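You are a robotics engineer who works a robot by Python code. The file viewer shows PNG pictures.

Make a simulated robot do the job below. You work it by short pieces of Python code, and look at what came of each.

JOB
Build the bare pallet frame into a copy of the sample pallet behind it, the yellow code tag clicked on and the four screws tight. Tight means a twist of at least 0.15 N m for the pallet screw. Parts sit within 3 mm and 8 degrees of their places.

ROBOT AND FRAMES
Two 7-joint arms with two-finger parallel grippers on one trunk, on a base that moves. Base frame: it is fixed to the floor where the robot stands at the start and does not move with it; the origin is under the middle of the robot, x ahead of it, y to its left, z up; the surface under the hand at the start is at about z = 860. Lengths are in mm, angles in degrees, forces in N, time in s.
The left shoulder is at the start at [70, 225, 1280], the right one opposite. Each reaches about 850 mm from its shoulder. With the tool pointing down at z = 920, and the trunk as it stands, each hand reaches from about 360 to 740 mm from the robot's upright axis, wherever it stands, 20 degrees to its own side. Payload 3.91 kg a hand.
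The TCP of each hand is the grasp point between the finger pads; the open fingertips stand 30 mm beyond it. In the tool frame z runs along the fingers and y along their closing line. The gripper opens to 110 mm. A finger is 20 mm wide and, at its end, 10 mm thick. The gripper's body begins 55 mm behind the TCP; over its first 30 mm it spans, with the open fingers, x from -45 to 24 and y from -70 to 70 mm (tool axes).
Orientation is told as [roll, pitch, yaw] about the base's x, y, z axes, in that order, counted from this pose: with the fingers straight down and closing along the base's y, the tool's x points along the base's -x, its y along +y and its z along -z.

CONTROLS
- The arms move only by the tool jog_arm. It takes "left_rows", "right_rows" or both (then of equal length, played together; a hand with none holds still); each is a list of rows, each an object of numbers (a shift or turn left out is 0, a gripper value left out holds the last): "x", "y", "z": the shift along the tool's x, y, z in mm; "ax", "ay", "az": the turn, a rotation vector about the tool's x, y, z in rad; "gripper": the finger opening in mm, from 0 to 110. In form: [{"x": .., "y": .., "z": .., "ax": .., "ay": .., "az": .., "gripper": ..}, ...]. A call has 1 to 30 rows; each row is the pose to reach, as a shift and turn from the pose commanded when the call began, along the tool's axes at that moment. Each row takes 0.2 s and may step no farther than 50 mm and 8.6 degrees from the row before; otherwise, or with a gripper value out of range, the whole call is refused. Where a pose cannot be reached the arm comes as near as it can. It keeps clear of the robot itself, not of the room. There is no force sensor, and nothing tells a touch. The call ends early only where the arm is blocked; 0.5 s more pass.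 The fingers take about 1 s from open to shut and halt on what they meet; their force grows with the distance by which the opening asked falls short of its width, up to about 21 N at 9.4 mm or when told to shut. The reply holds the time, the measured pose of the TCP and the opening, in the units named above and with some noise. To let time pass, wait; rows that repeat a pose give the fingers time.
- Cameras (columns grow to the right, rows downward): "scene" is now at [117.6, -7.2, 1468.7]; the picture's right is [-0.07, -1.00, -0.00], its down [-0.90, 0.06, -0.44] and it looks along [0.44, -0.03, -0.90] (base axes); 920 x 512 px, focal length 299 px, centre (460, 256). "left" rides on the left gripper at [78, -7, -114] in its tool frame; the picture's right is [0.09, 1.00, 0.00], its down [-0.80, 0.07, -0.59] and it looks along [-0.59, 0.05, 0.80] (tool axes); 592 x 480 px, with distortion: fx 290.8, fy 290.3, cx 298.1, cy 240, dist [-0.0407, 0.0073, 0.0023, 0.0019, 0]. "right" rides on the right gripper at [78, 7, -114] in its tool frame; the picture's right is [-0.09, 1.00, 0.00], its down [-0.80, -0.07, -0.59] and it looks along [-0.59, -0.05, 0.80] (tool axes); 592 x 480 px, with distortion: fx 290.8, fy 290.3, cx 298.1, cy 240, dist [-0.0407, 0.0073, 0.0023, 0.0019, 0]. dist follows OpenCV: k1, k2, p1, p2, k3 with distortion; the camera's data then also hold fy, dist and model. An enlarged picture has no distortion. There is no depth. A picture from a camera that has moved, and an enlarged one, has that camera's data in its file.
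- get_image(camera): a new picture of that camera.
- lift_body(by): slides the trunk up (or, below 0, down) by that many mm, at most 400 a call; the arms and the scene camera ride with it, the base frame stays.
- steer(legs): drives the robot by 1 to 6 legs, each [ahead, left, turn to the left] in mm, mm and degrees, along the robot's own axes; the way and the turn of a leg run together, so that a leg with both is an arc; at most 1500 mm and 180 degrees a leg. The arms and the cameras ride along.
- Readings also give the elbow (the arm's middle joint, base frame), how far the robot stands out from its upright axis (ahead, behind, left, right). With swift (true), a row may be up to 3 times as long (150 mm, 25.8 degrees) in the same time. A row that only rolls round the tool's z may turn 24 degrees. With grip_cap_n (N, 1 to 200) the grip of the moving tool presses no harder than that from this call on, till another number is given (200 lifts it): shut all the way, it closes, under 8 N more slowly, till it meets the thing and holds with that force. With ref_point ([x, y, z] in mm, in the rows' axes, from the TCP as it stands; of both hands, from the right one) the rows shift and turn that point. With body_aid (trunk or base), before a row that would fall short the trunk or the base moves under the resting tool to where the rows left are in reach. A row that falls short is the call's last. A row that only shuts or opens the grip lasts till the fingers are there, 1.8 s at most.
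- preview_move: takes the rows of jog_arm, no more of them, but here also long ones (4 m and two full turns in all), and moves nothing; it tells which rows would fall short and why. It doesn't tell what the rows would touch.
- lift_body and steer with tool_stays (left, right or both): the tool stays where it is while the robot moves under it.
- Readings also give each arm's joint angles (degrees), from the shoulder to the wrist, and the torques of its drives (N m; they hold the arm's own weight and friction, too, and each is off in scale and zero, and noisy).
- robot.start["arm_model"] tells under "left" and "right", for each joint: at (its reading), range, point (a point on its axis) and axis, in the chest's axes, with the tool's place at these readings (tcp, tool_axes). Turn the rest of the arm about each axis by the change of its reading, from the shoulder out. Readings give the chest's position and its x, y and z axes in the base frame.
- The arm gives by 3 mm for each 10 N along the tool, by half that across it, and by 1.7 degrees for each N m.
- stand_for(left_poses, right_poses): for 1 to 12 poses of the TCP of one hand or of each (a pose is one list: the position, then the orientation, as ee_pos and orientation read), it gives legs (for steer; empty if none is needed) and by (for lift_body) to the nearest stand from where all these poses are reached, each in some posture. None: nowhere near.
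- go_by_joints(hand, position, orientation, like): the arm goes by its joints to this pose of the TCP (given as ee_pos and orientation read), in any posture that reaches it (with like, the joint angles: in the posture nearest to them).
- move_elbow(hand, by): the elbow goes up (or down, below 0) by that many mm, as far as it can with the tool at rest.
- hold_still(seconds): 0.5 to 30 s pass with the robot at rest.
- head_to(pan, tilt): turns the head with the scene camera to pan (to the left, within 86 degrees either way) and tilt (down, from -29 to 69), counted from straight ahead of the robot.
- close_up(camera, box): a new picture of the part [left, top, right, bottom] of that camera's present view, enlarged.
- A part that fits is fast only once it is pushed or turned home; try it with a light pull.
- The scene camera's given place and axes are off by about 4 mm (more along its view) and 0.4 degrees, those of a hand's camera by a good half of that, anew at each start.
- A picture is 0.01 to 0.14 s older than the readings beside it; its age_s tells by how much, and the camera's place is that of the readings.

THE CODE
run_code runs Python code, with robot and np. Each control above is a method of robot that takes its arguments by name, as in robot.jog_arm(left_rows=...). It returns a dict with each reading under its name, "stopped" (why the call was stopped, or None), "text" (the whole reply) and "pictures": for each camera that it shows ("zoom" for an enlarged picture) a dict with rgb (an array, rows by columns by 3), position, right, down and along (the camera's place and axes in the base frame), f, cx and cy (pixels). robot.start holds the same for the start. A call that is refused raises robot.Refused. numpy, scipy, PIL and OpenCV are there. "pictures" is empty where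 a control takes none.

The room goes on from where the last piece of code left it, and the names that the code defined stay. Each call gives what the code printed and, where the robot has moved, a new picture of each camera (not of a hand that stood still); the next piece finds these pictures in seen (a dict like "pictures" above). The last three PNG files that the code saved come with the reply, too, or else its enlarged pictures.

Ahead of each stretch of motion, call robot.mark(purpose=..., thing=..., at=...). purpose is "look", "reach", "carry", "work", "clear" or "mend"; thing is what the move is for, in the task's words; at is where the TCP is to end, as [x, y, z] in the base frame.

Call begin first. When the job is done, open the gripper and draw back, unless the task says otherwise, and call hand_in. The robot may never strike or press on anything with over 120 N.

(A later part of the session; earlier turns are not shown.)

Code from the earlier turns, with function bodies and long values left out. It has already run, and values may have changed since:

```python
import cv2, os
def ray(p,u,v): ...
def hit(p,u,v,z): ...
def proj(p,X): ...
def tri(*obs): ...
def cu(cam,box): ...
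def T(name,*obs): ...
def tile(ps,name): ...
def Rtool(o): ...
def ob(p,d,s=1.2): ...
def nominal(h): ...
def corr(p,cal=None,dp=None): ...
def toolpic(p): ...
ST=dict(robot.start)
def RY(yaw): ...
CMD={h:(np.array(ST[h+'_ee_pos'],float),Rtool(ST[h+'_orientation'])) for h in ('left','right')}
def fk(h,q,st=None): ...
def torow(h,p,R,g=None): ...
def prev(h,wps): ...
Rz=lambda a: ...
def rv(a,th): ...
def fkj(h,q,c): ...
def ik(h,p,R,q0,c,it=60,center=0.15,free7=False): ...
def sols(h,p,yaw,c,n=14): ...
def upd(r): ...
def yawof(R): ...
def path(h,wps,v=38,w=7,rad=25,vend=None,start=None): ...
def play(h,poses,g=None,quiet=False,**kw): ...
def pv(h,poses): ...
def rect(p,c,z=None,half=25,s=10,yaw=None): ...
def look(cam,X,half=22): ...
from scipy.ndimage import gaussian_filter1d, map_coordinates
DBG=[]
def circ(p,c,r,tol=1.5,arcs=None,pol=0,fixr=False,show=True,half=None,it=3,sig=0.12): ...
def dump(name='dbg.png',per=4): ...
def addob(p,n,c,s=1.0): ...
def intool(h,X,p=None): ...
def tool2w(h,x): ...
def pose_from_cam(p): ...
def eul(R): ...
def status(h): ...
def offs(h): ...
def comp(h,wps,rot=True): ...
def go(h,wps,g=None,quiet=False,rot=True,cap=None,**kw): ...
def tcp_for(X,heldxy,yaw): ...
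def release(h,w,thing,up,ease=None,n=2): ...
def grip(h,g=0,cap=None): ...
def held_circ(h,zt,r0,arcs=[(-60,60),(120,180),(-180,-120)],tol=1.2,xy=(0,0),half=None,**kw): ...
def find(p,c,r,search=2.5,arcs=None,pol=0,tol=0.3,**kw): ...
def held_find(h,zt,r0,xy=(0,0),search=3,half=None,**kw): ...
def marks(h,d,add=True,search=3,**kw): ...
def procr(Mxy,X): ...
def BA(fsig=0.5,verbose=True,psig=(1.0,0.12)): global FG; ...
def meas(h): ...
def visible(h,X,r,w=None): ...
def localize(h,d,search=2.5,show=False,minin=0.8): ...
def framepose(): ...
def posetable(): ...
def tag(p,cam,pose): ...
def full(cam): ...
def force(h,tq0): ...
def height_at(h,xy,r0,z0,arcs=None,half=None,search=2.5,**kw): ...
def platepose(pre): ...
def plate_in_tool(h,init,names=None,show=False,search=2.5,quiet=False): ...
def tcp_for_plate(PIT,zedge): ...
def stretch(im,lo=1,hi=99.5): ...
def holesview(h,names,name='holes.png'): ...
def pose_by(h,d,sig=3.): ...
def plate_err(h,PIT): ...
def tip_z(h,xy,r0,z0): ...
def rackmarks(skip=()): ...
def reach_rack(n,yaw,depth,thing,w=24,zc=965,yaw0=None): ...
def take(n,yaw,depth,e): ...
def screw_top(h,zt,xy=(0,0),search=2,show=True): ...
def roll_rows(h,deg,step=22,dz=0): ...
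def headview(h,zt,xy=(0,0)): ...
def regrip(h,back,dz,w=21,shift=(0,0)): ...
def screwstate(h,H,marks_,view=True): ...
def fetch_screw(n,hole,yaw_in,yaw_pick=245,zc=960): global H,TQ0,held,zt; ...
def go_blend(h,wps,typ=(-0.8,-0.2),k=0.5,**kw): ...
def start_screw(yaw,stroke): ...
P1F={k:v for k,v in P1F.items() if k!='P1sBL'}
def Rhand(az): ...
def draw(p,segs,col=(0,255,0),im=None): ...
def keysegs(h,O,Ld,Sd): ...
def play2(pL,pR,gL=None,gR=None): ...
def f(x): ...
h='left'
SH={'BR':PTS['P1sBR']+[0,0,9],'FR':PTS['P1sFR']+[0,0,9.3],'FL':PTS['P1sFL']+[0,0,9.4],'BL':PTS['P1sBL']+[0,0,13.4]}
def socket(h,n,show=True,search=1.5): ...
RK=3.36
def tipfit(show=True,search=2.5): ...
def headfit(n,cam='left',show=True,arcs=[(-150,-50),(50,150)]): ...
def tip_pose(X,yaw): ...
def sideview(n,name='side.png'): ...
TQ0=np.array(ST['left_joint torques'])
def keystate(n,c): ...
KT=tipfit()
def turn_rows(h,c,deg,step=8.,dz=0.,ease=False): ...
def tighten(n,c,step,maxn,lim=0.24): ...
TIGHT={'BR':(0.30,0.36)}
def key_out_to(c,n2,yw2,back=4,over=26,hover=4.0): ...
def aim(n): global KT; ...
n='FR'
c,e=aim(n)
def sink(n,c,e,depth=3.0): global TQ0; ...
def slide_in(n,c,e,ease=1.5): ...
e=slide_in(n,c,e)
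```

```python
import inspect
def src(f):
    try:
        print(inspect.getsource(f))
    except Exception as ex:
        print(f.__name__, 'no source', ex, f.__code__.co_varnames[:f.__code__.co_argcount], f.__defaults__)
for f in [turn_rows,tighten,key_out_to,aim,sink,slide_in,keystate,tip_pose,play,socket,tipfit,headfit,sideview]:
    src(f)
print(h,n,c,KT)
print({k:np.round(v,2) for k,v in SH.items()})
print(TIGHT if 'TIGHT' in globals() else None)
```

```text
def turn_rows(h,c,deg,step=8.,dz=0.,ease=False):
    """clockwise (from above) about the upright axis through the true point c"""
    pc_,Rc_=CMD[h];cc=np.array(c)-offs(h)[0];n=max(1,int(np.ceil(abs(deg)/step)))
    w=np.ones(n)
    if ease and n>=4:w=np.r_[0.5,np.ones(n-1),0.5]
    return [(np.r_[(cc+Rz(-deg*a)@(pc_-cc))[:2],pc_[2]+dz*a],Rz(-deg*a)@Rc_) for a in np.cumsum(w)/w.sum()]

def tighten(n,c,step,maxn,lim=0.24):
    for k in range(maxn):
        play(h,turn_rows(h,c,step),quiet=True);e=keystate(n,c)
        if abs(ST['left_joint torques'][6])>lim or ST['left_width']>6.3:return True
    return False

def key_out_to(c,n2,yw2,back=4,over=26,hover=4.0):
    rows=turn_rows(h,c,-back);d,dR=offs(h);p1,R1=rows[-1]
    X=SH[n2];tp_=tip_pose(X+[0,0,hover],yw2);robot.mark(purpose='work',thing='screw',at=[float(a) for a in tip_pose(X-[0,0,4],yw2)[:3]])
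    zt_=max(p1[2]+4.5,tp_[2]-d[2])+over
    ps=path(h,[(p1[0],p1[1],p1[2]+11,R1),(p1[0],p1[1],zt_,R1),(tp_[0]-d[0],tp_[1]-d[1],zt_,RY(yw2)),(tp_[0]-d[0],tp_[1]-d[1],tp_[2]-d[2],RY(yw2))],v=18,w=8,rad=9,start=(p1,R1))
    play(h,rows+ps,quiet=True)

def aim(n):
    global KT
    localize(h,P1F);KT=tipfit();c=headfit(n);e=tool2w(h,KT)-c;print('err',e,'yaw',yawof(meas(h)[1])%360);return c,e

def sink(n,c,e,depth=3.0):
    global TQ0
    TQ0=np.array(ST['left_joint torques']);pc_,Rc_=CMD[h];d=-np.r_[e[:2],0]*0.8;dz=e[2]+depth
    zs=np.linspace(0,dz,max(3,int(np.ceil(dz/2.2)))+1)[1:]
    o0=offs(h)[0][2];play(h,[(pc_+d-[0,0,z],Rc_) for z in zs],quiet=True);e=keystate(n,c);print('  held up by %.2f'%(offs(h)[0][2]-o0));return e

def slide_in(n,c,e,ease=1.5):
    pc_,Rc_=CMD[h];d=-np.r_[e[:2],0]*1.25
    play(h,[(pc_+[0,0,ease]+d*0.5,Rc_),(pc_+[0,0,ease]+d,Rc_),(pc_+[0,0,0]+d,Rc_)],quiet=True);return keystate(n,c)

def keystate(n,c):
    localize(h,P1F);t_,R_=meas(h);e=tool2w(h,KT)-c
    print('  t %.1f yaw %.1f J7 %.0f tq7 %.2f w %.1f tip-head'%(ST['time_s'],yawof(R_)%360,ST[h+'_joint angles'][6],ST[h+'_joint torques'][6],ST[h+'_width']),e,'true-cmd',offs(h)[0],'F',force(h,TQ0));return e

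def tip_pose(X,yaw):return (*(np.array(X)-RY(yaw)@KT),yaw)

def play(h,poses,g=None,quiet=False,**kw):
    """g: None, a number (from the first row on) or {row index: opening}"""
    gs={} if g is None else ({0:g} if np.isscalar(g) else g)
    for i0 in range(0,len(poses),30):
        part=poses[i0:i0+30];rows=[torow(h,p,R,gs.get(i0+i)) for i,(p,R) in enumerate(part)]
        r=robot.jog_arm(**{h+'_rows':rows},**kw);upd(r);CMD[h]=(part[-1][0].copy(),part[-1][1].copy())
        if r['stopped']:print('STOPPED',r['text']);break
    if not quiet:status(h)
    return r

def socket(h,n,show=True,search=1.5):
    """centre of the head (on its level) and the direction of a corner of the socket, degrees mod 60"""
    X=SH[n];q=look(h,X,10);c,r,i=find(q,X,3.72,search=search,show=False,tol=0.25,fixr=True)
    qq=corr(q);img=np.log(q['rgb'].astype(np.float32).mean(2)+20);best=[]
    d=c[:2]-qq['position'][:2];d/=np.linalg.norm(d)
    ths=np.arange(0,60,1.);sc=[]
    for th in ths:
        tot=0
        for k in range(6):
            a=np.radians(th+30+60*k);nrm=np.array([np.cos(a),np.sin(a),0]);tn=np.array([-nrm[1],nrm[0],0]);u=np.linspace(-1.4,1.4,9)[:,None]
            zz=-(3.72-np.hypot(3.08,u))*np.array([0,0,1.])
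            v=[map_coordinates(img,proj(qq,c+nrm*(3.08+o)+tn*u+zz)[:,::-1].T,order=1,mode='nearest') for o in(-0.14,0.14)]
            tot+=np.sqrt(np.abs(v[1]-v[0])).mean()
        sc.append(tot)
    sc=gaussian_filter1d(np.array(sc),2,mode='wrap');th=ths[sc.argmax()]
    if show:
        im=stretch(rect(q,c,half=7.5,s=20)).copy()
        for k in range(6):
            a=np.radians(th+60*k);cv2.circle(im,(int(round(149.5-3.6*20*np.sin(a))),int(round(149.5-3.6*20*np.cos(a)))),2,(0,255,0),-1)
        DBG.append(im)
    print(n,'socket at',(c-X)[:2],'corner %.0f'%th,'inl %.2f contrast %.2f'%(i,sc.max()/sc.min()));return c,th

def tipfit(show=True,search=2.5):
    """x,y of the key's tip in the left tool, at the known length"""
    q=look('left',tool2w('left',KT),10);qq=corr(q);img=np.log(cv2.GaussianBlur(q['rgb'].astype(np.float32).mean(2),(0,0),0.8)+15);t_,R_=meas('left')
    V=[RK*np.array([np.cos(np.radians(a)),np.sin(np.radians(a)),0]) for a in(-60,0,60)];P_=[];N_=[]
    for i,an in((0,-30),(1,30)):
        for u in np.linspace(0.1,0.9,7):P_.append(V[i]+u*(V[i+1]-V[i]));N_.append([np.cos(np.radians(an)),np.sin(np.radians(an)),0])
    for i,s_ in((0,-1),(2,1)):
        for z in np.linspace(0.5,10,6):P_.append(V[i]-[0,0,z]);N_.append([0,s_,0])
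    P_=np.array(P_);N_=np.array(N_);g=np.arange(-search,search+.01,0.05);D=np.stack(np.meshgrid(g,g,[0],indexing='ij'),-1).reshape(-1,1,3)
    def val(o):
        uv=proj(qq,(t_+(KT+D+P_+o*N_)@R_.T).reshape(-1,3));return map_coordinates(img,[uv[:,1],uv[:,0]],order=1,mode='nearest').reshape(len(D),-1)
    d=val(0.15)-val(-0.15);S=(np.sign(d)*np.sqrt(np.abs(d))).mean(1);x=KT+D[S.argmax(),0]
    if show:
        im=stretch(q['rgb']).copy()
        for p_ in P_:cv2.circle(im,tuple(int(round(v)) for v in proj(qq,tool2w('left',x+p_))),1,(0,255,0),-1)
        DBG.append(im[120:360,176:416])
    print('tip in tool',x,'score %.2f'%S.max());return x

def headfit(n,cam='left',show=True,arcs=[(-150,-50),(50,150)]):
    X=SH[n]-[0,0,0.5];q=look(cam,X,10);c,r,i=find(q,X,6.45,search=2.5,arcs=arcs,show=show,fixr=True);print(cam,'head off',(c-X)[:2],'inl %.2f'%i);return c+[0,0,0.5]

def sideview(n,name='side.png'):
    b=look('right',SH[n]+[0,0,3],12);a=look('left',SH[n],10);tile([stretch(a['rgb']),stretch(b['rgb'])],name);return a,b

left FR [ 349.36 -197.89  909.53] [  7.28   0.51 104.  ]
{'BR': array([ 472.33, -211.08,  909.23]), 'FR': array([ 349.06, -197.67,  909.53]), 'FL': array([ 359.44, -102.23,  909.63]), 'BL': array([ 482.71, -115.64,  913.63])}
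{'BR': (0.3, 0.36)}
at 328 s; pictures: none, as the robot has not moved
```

```python
robot.mark(purpose='work',thing='screw',at=[float(a) for a in tip_pose(c-[0,0,5.7],190.)[:3]])
pc_,Rc_=CMD[h]
e=keystate(n,c)
rows=turn_rows(h,c,48,dz=-1.8,ease=True)
play(h,rows,quiet=True);e=keystate(n,c)
sideview(n)
```

```text
localize l152 ['P1pBR', 'P1pFR', 'P1pBL', 'P1bc', 'P1bushF'] [-0.53 -0.3  -0.3  -0.01  0.02 -0.24] max res 1.1 px
  t 327.8 yaw 279.9 J7 109 tq7 0.09 w 5.3 tip-head [ 0.05 -0.36 -4.12] true-cmd [ 1.1   2.62 -1.08] F [1.93 0.31 0.8 ]
localize l153 ['P1pFR', 'P1fc'] [-0.5  -0.7  -0.68 -0.04  0.01 -0.06] max res 1.0 px
  t 329.6 yaw 231.7 J7 66 tq7 0.09 w 5.3 tip-head [-0.78  0.36 -4.92] true-cmd [ 0.64  2.74 -0.1 ] F [-1.33  1.28  5.32]
at 330 s; pictures: scene, right, left, side.png
```

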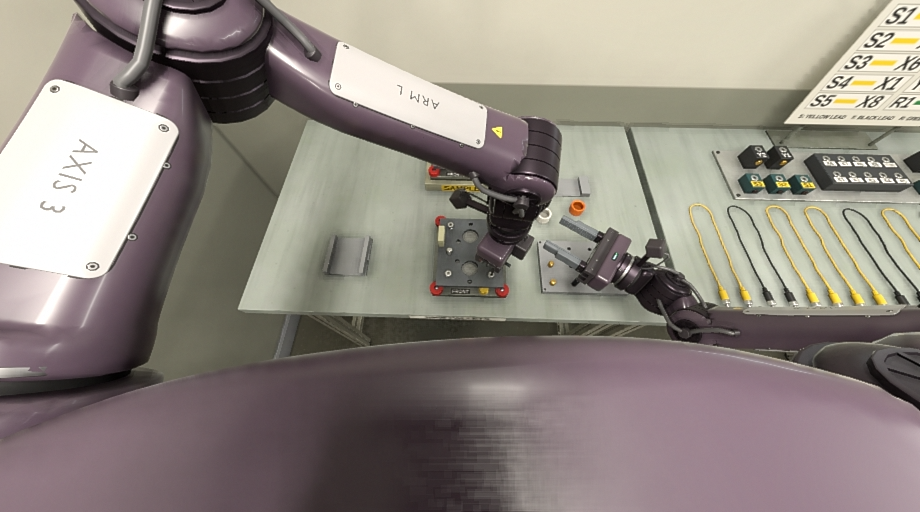

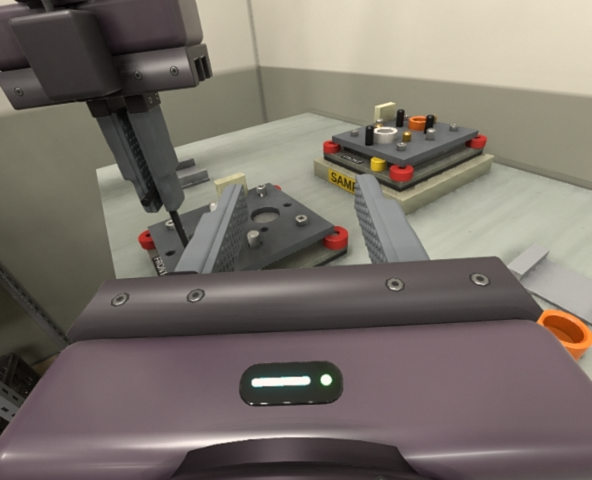

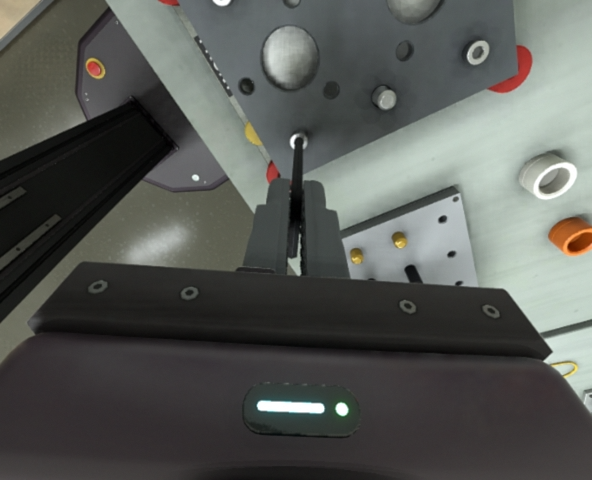

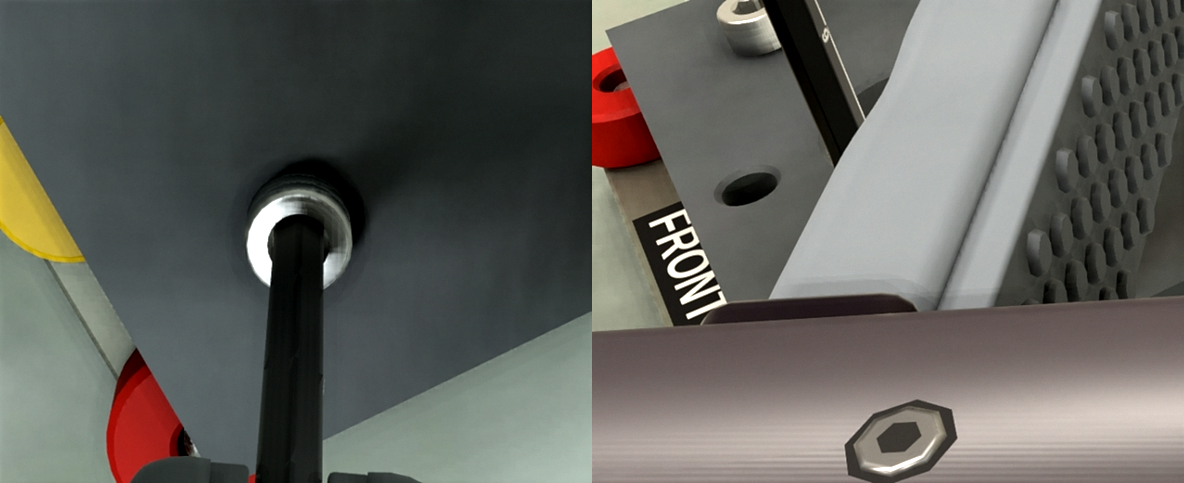

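```python
ok=tighten(n,c,15,8);print(ok)
```

```text
localize l154 ['P1fc'] [-0.2   0.07  0.06  0.    0.01 -0.  ] max res 0.0 px
  t 330.4 yaw 216.9 J7 53 tq7 -0.01 w 5.3 tip-head [-0.53  0.33 -4.71] true-cmd [0.63 3.03 0.12] F [-1.38 -0.4   3.1 ]
localize l155 ['P1fc'] [-0.18  0.47  0.1   0.03  0.01 -0.01] max res 0.1 px
  t 331.1 yaw 201.8 J7 39 tq7 -0.01 w 5.3 tip-head [-0.77  0.58 -5.63] true-cmd [ 0.8   3.01 -0.77] F [-3.45  0.3   4.24]
localize l156 ['P1fc', 'P1bushF'] [-0.26  1.14 -0.1   0.05  0.01 -0.04] max res 0.7 px
  t 331.9 yaw 186.8 J7 24 tq7 0.12 w 5.3 tip-head [-0.43  0.76 -5.11] true-cmd [ 0.64  3.54 -0.27] F [-3.49  0.15  4.37]
localize l157 ['P1pFL', 'P1fc', 'P1bushF'] [-1.22  0.43 -0.33  0.01  0.06 -0.04] max res 1.2 px
  t 332.7 yaw 171.8 J7 10 tq7 0.07 w 5.3 tip-head [-0.33  0.99 -5.29] true-cmd [ 1.    3.78 -0.42] F [-3.1  -1.95  2.37]
localize l158 ['P1pBL', 'P1fc', 'P1bushF'] [-0.93 -0.17 -0.45 -0.03  0.08 -0.1 ] max res 1.2 px
  t 333.4 yaw 156.8 J7 -6 tq7 0.00 w 5.3 tip-head [-0.16  1.18 -5.54] true-cmd [ 0.73  4.   -0.69] F [-3.49 -1.54  2.06]
localize l159 ['P1pBR', 'P1fc', 'P1bushF'] [-0.74  0.39 -0.8   0.02  0.06 -0.13] max res 1.4 px
  t 334.2 yaw 142.4 J7 -20 tq7 -0.31 w 5.4 tip-head [-0.19  0.9  -5.57] true-cmd [-0.18  2.96 -0.71] F [-5.13 -0.18  6.11]
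True
at 334 s; pictures: scene, right, left, 1259_zoom.png, 1260_zoom.png, 1261_zoom.png
```

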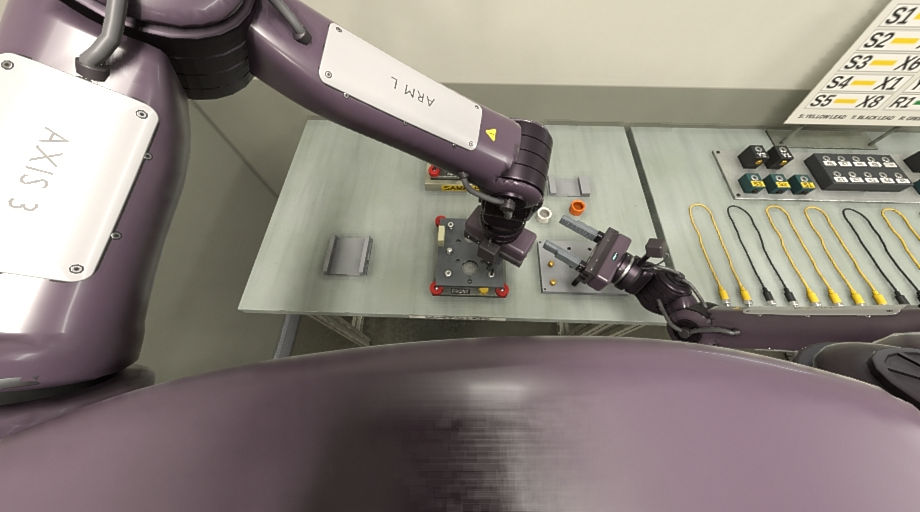

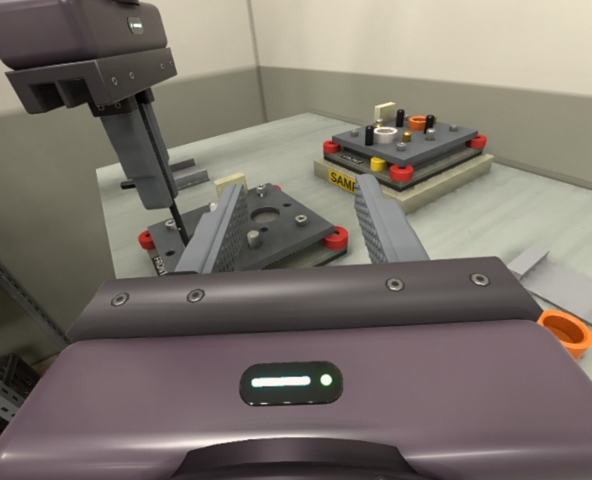

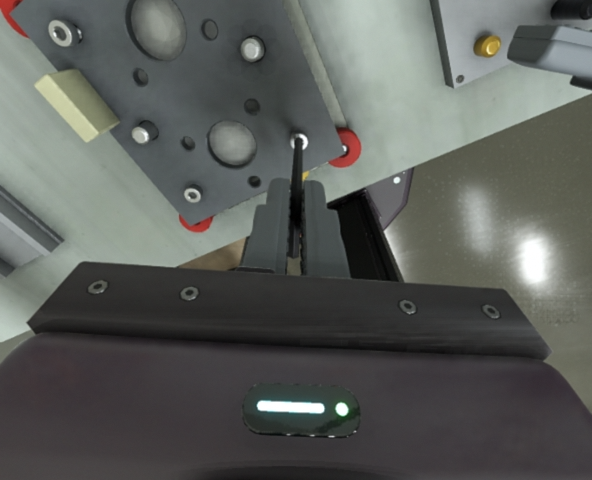

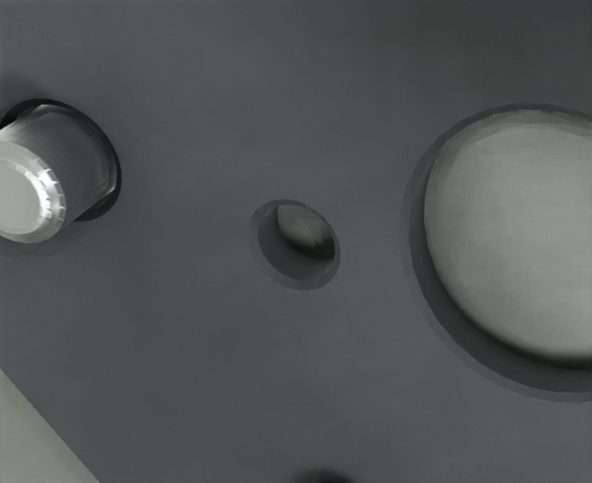

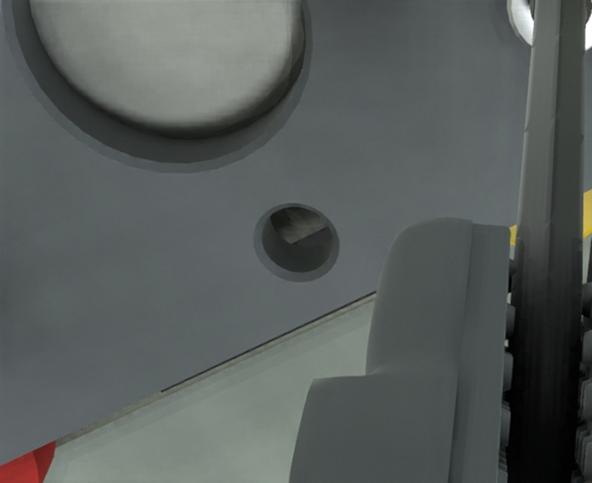

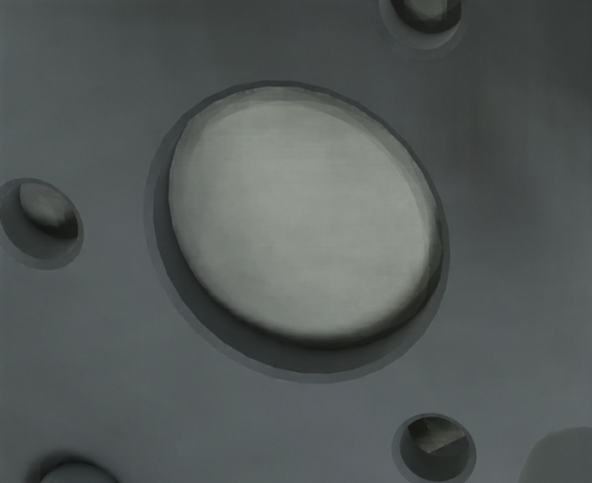

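```python
play(h,turn_rows(h,c,3),quiet=True);e=keystate(n,c)
print(ST['left_joint torques'],ST['left_width'])
DBG.clear()
try:
    r_=socket('left','FL')
except Exception as ex: print('left',ex)
try:
    r_=socket('scene','FL')
except Exception as ex: print('scene',ex)
try:
    r_=socket('left','BL')
except Exception as ex: print('left',ex)
dump()
```

```text
localize l160 ['P1pBR', 'P1pBL', 'P1bushF'] [-0.43  0.55 -0.83  0.01  0.04 -0.06] max res 0.8 px
  t 334.7 yaw 139.2 J7 -23 tq7 -0.37 w 5.9 tip-head [-0.03  0.95 -5.54] true-cmd [-0.08  2.71 -0.67] F [-5.25 -0.93  5.37]
[15.58, 3.51, 3.31, -2.76, -0.38, -0.51, -0.37] 5.9
FL socket at [0.02 0.27] corner 51 inl 0.81 contrast 1.73
FL socket at [-0.05  0.77] corner 53 inl 0.74 contrast 1.13
BL socket at [0.46 0.33] corner 30 inl 0.85 contrast 1.80
at 335 s; pictures: scene, right, left, dbg.png
```

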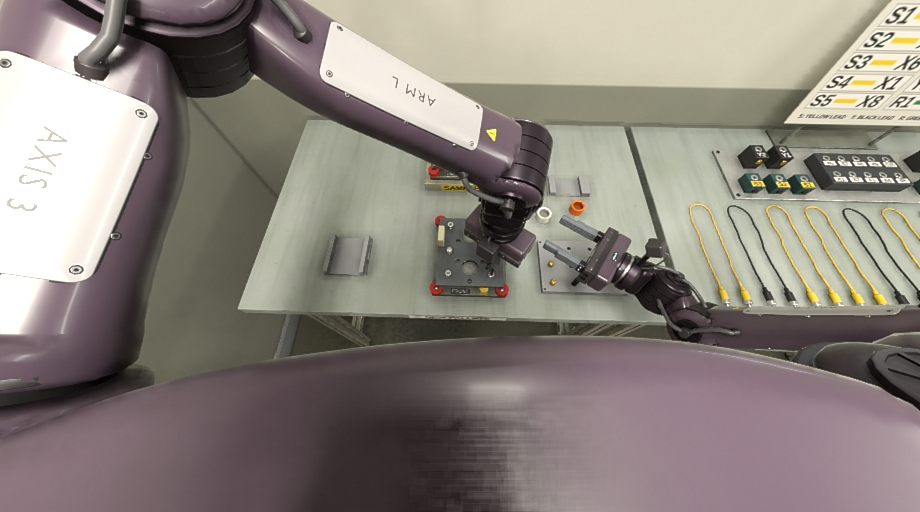

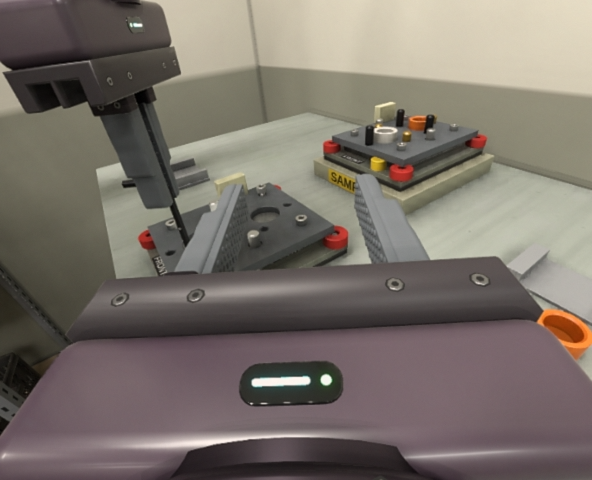

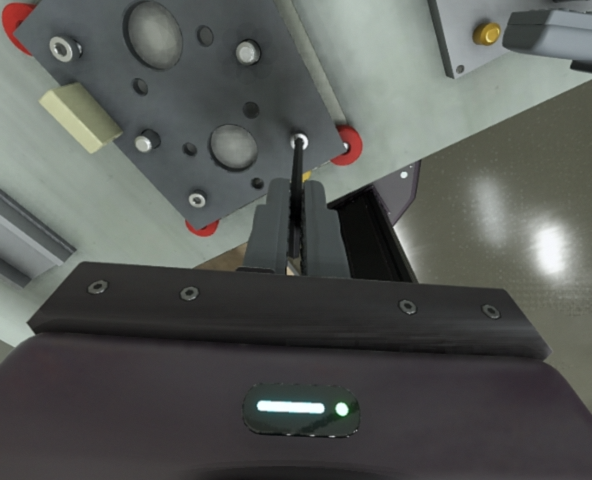

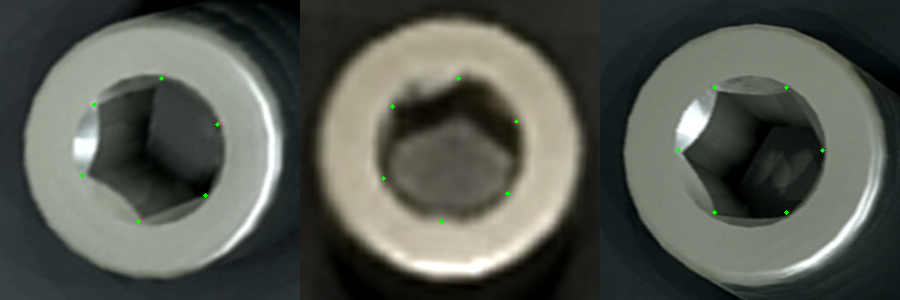

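```python
TIGHT['FR']=(0.31,0.37)
key_out_to(c,'FL',291.)
n='FL';DBG.clear();c,e=aim(n);print(ST['left_joint angles'],ST['left_width']);dump()
```

```text
localize l161 ['P1pBL', 'P1bc', 'P1fc'] [-0.08  0.35 -0.58  0.04 -0.03 -0.15] max res 1.2 px
tip in tool [  6.73   0.51 104.  ] score 0.64
left head off [ 0.37 -0.23] inl 0.82
err [1.64 0.19 3.44] yaw 290.69829931389927
[101.8, 9.6, -112.5, 105.6, -67.3, 5.5, 115.8] 5.5
at 340 s; pictures: scene, right, left, dbg.png
```

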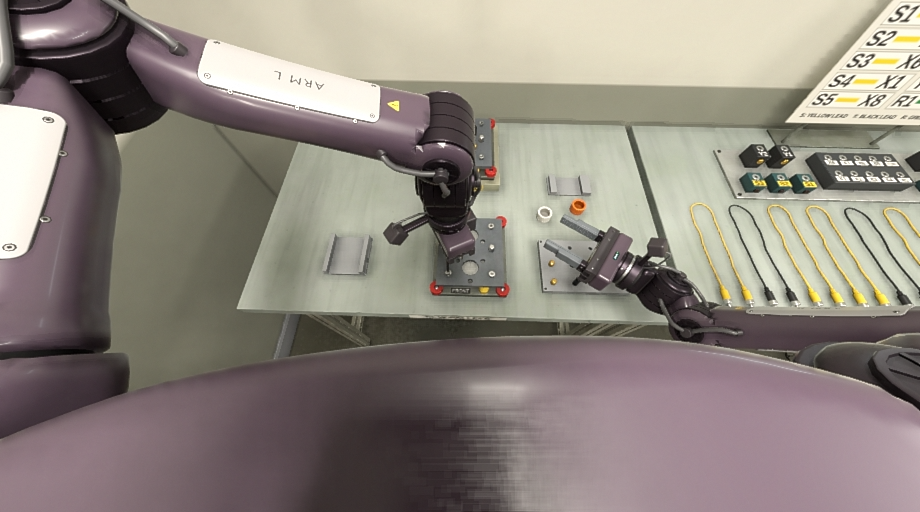

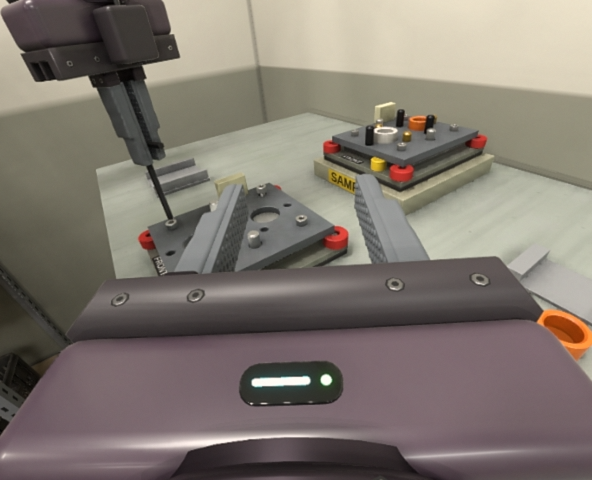

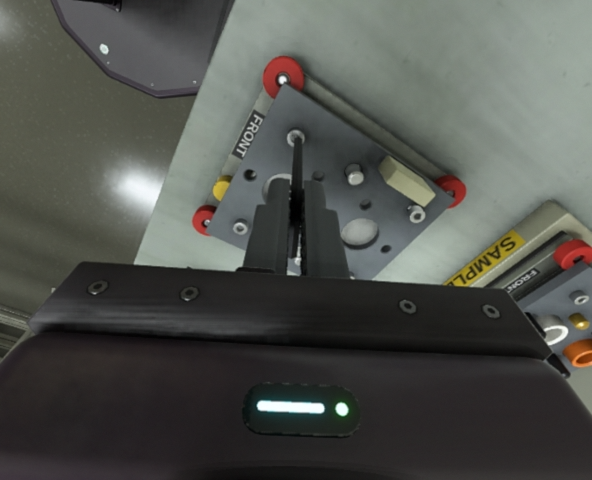

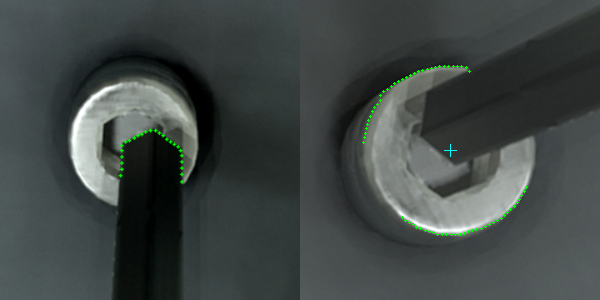

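```python
a,b=sideview(n)
print(b['position'], b['along'])
qq=corr(b);im=stretch(b['rgb']).copy()
t_,R_=meas('left')
for a_ in range(0,360,60):
    v=RK*np.array([np.cos(np.radians(a_)),np.sin(np.radians(a_)),0])
    cv2.circle(im,tuple(int(round(x)) for x in proj(qq,tool2w('left',KT+v))),2,(0,255,0),-1)
for a_ in range(0,360,15):
    cv2.circle(im,tuple(int(round(x)) for x in proj(qq,c+[6.45*np.cos(np.radians(a_)),6.45*np.sin(np.radians(a_)),-0.5])),1,(255,0,0),-1)
tile([stretch(a['rgb']),im],'side.png')
```

```text
[ 305.6  -430.45 1086.98] [ 0.47  0.65 -0.59]
at 340 s; pictures: side.png
```

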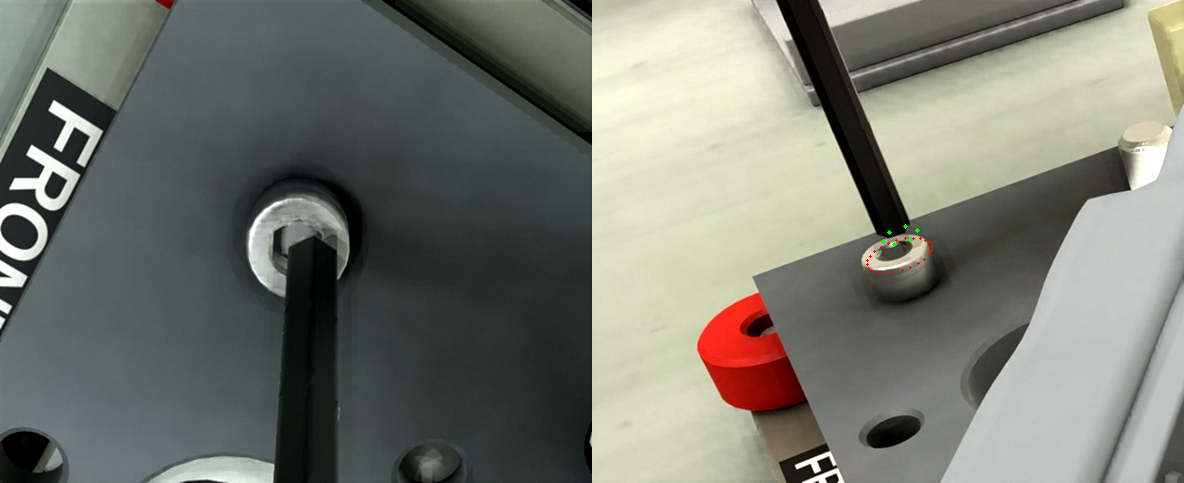

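```python
DBG.clear()
def tip3(n,c,show=True):
    """tip relative to the head from both hand cameras"""
    q=look('right',c+[0,0,2],10);qq=corr(q)
    cr,r,i=find(q,c-[0,0,0.5],6.45,search=3.0,arcs=[(-150,-30),(30,150)],show=True,fixr=True);cr=cr+[0,0,0.5]
    sh=cr-c   # shift that this camera sees
    img=np.log(cv2.GaussianBlur(q['rgb'].astype(np.float32).mean(2),(0,0),0.8)+15);t_,R_=meas('left')
    cam=intool('left',qq['position']) if False else R_.T@(qq['position']-t_)
    camL=np.array([78,-7,-114.]);ray=(KT-camL)/(KT-camL)[2]
    V=np.array([RK*np.array([np.cos(np.radians(a)),np.sin(np.radians(a)),0]) for a in range(0,360,60)])
    vd=(cam-KT)[:2];vd/=np.linalg.norm(vd);lat=np.array([-vd[1],vd[0],0]);s_=V@lat;i0,i1=s_.argmin(),s_.argmax()
    P_=[];N_=[]
    for i,sg in((i0,-1),(i1,1)):
        for z in np.linspace(6,24,10):P_.append(V[i]-[0,0,z]);N_.append(sg*lat)
    P_=np.array(P_);N_=np.array(N_);g=np.arange(-3,3,0.05)
    def val(D,P_,N_,o):
        uv=proj(qq,(t_+sh+(KT+D+P_+o*N_)@R_.T).reshape(-1,3));return map_coordinates(img,[uv[:,1],uv[:,0]],order=1,mode='nearest').reshape(len(D),-1)
    D=(g[:,None]*lat)[:,None,:];d=val(D,P_,N_,0.25)-val(D,P_,N_,-0.25);S=d.mean(1);dl=g[S.argmax()]
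    print('lateral shift seen by the right camera %.2f along'%dl,R_@lat,'head shift',sh,'inl',i)
    im=stretch(q['rgb']).copy()
    for z in (0,):
        for v in V:cv2.circle(im,tuple(int(round(x)) for x in proj(qq,t_+sh+R_@(KT+dl*lat+v))),1,(0,255,0),-1)
    for p_ in P_:cv2.circle(im,tuple(int(round(x)) for x in proj(qq,t_+sh+R_@(KT+dl*lat+p_))),1,(255,0,0),-1)
    DBG.append(cv2.resize(im[170:310,226:366],(560,560),interpolation=cv2.INTER_CUBIC))
    print('ray·lat',ray@lat,'-> dz',dl/(ray@lat))
tip3(n,c);tile(DBG,'side.png')
```

```text
lateral shift seen by the right camera -0.10 along [-0.99  0.17 -0.  ] head shift [-0.38  1.96  0.  ] inl 5
ray·lat -0.19606264210570554 -> dz 0.5100410711903808
Traceback (most recent call last):
  File "code105", line 27, in <module>
    tip3(n,c);tile(DBG,'side.png')
              ~~~~^^^^^^^^^^^^^^^^
  File "code6", line 4, in tile
    Image.fromarray(np.hstack([p if isinstance(p,np.ndarray) else p['rgb'] for p in ps])).save(name)
                    ~~~~~~~~~^^^^^^^^^^^^^^^^^^^^^^^^^^^^^^^^^^^^^^^^^^^^^^^^^^^^^^^^^^^
ValueError: all the input array dimensions except for the concatenation axis must match exactly, but along dimension 0, the array at index 0 has size 300 and the array at index 1 has size 560
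at 340 s; pictures: 1286_zoom.png
```

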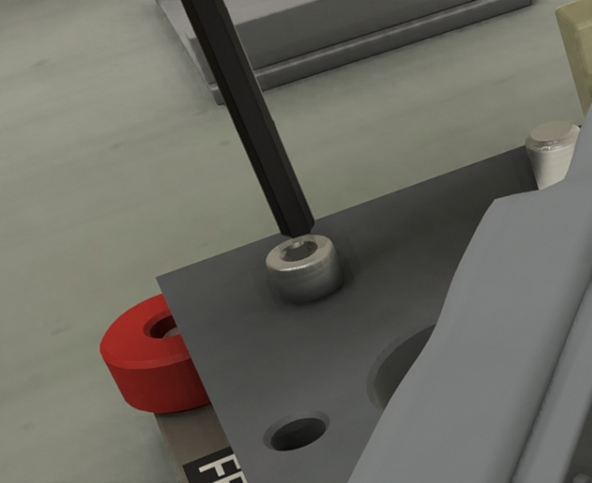

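```python
tile([cv2.resize(DBG[0],(560,560)),DBG[1]],'side.png')
```

```text
at 340 s; pictures: side.png
```

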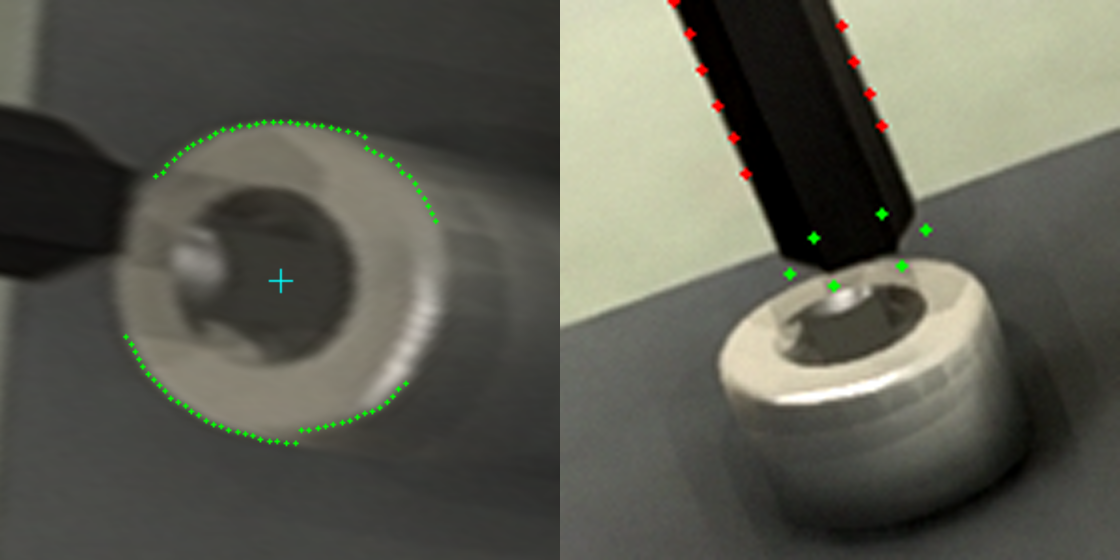

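```python
KT=np.array([6.99,0.48,103.2]);e=tool2w(h,KT)-c;print(e)
e=sink(n,c,(e+[0.35,0,0])*[1.25,1.25,1],depth=3.0)
sideview(n)
```

```text
[1.52 0.42 4.24]
localize l162 ['P1pBL', 'P1bc', 'P1fc'] [-0.18 -0.15 -0.17 -0.01 -0.05 -0.21] max res 1.5 px
  t 341.4 yaw 290.7 J7 116 tq7 -0.01 w 5.5 tip-head [ 0.    0.1  -2.71] true-cmd [ 1.79  3.14 -0.95] F [-0.16  1.58  0.83]
  held up by 0.29
at 341 s; pictures: scene, right, left, side.png
```

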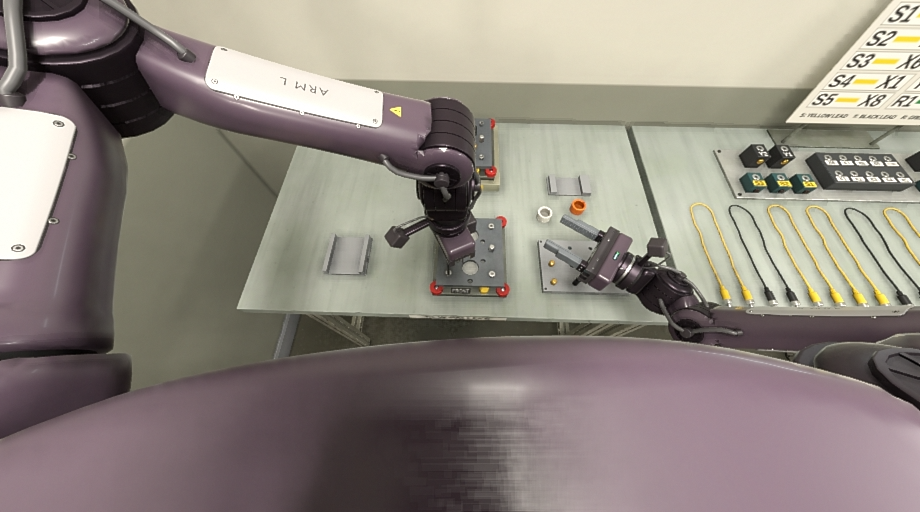

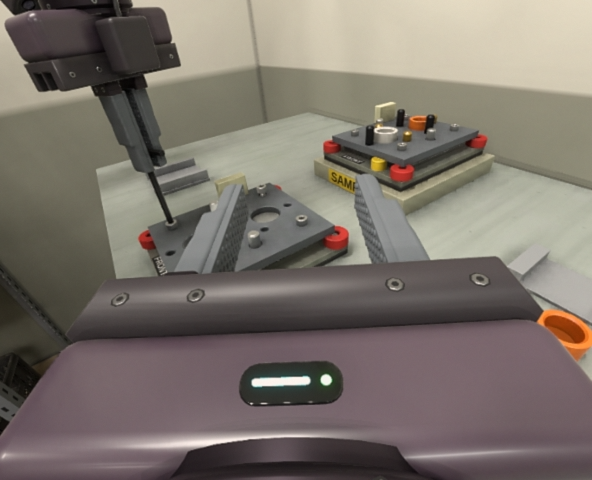

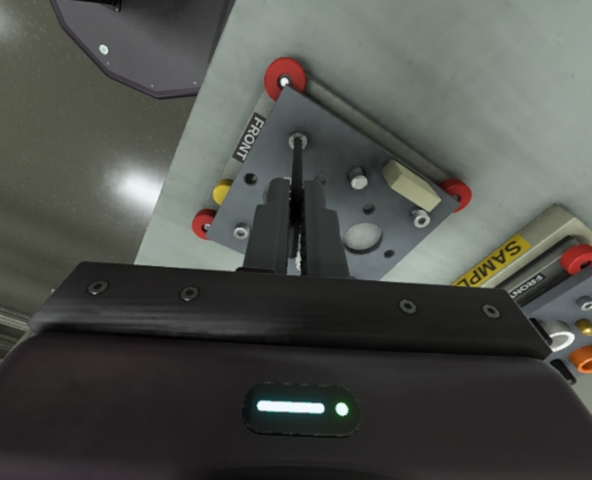

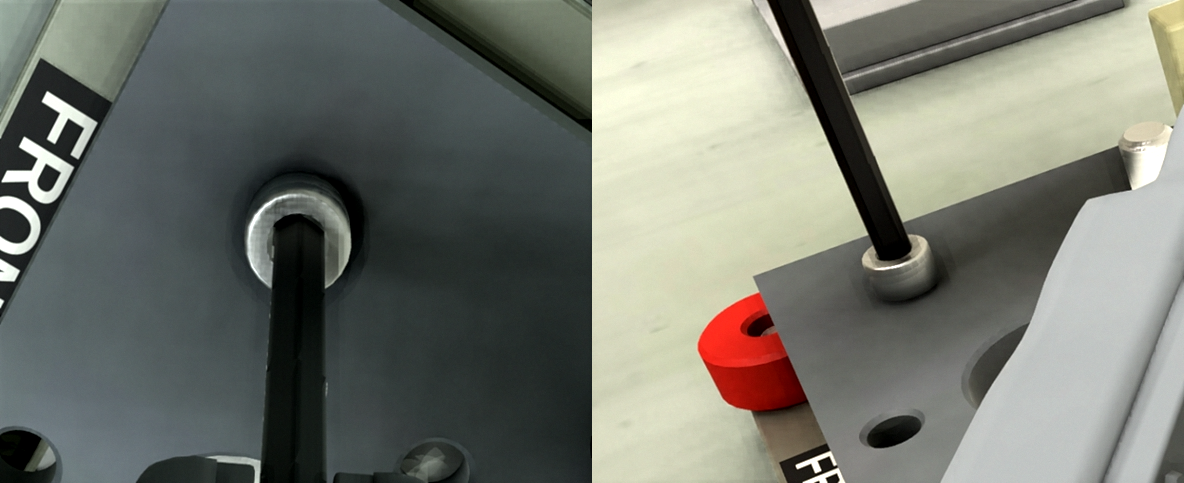

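```python
pc_,Rc_=CMD[h]
r0=[(pc_-[0,0,1.8],Rc_)];CMD_=CMD[h];CMD[h]=r0[0];d0=offs
# rows for the turn, computed from the deeper pose
CMD[h]=CMD_
rows=turn_rows(h,c,80,dz=-0.3,ease=True);rows=[(p-[0,0,1.8],R) for p,R in rows]
play(h,r0+rows,quiet=True);e=keystate(n,c)
if abs(ST['left_joint torques'][6])<0.24:
    ok=tighten(n,c,15,10);print(ok)
```

```text
localize l163 ['P1pBR', 'P1pFR', 'P1pBL', 'P1pFL', 'P1bc', 'P1bushB', 'P1bushF'] [ 0.3  -0.02 -0.82  0.02 -0.04 -0.15] max res 0.8 px
  t 344.1 yaw 210.6 J7 42 tq7 -0.01 w 5.5 tip-head [-0.88  0.29 -5.16] true-cmd [ 0.8   3.31 -1.29] F [-0.42 -0.56  0.47]
localize l164 ['P1pBR', 'P1pFR', 'P1fc', 'P1bushF'] [-0.79 -0.16 -0.39 -0.01  0.02 -0.09] max res 0.8 px
  t 344.9 yaw 195.6 J7 28 tq7 0.07 w 5.5 tip-head [-0.96  0.23 -5.16] true-cmd [ 0.75  3.41 -1.28] F [-1.68 -1.37  1.24]
localize l165 ['P1pBR', 'P1pFR', 'P1pFL', 'P1fc', 'P1bushF'] [-0.09 -0.04 -0.34 -0.01 -0.02 -0.11] max res 0.8 px
  t 345.6 yaw 180.8 J7 14 tq7 -0.04 w 5.5 tip-head [-0.95  0.3  -5.12] true-cmd [ 0.91  3.24 -1.23] F [-1.14 -1.45  1.89]
localize l166 ['P1pFR', 'P1fc', 'P1bushF'] [-0.28 -0.09 -0.89  0.   -0.   -0.03] max res 0.9 px
  t 346.3 yaw 165.8 J7 -1 tq7 -0.01 w 5.5 tip-head [-0.82  0.73 -4.74] true-cmd [ 0.97  3.38 -0.84] F [-2.59 -1.43  2.31]
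localize l167 ['P1pFR', 'P1fc', 'P1bushF'] [-0.11  0.82 -0.18  0.04 -0.   -0.04] max res 0.6 px
  t 347.0 yaw 151.5 J7 -14 tq7 -0.23 w 5.6 tip-head [-0.62  1.18 -5.24] true-cmd [ 0.35  3.1  -1.36] F [-2.62 -2.38  2.  ]
localize l168 ['P1fc', 'P1bushF'] [-0.33  0.17 -0.18  0.01  0.01 -0.02] max res 0.8 px
  t 347.7 yaw 136.5 J7 -28 tq7 -0.49 w 6.7 tip-head [-0.98  0.81 -4.47] true-cmd [-0.07  2.78 -0.59] F [-5.48 -2.47  2.41]
True
at 348 s; pictures: scene, right, left, 1335_zoom.png, 1336_zoom.png, 1337_zoom.png
```

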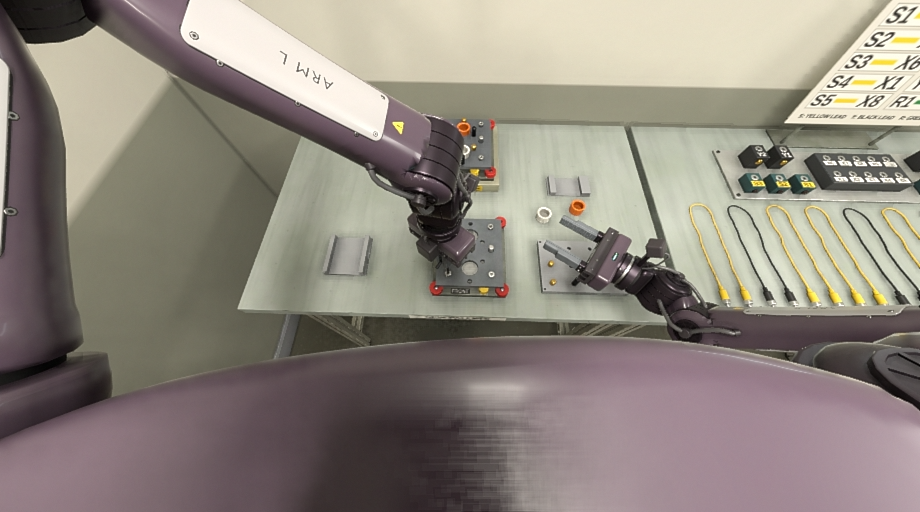

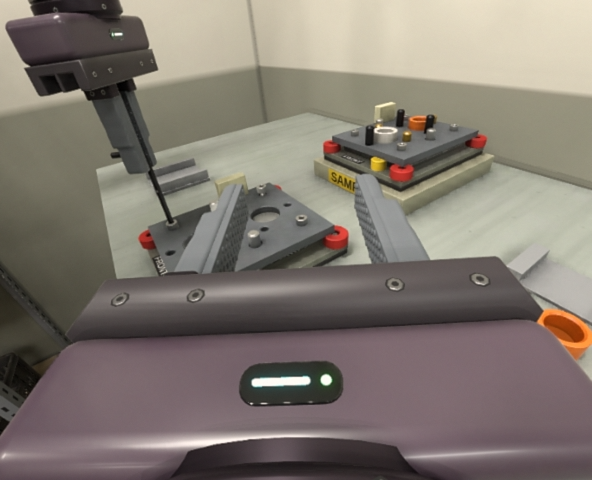

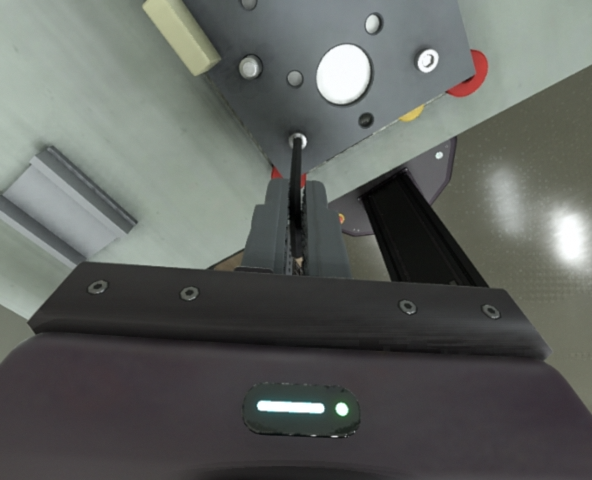

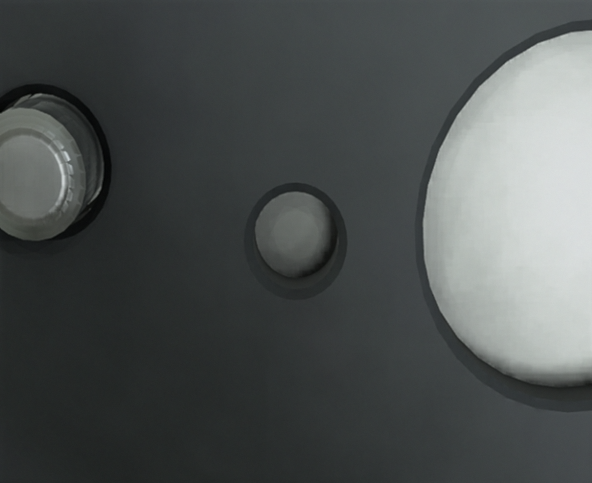

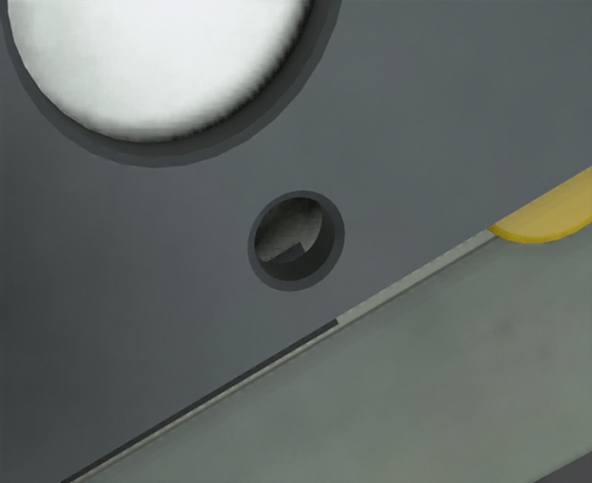

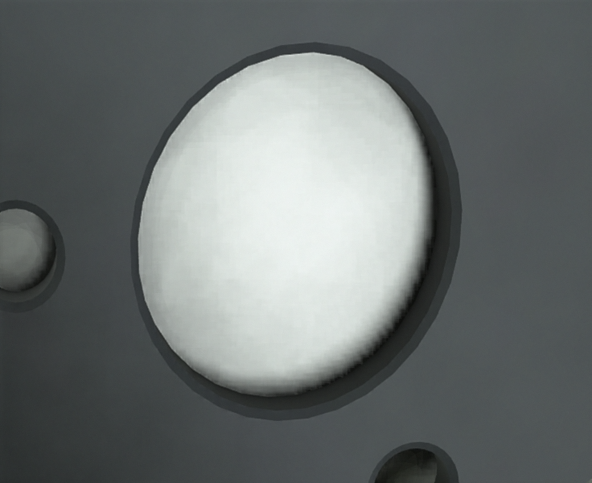

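```python
TIGHT['FL']=(0.23,0.49)
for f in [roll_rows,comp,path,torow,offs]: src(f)
# preview of reach at the back-left screw
X=SH['BL']
for yw in (330.,):
    tp_=tip_pose(X+[0,0,4],yw);print(tp_)
```

```text
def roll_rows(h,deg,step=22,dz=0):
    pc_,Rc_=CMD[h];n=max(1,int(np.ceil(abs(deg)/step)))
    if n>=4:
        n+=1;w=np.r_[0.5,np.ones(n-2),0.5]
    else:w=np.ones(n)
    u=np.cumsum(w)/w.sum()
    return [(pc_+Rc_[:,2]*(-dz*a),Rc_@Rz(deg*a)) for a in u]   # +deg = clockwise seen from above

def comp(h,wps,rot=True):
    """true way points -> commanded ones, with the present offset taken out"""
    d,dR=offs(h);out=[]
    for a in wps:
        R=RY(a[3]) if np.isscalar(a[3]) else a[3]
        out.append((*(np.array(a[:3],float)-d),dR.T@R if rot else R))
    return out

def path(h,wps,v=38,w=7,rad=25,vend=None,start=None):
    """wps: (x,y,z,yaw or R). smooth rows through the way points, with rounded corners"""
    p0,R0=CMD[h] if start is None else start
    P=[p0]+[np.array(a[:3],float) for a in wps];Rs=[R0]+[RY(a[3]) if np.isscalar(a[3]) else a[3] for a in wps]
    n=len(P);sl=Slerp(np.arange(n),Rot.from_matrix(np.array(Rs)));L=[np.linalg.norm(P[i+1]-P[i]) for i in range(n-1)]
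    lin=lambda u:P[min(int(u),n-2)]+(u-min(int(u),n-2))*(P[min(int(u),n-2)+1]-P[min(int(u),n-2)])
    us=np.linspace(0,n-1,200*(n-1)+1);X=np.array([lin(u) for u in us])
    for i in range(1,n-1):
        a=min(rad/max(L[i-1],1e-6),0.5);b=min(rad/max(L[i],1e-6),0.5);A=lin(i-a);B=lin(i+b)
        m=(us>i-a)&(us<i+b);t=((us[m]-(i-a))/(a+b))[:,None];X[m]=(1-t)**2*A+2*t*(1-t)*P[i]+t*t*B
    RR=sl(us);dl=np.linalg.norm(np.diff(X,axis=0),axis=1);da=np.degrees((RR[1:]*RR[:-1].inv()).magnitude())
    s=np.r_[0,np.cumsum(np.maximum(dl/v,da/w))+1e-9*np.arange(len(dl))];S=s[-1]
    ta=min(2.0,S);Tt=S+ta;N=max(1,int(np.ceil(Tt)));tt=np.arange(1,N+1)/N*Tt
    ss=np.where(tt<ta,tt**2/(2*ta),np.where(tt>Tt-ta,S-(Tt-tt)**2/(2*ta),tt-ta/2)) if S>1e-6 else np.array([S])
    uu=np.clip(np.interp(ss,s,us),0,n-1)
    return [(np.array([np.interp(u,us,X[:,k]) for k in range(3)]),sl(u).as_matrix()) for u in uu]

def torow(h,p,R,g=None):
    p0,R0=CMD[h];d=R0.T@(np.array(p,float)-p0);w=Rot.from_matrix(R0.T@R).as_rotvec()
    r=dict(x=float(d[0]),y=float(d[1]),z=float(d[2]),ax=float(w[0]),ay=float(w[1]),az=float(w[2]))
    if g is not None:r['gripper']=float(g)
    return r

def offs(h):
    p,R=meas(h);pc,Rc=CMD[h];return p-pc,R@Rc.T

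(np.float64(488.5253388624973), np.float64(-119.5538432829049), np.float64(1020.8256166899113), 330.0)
at 348 s; pictures: none, as the robot has not moved
```

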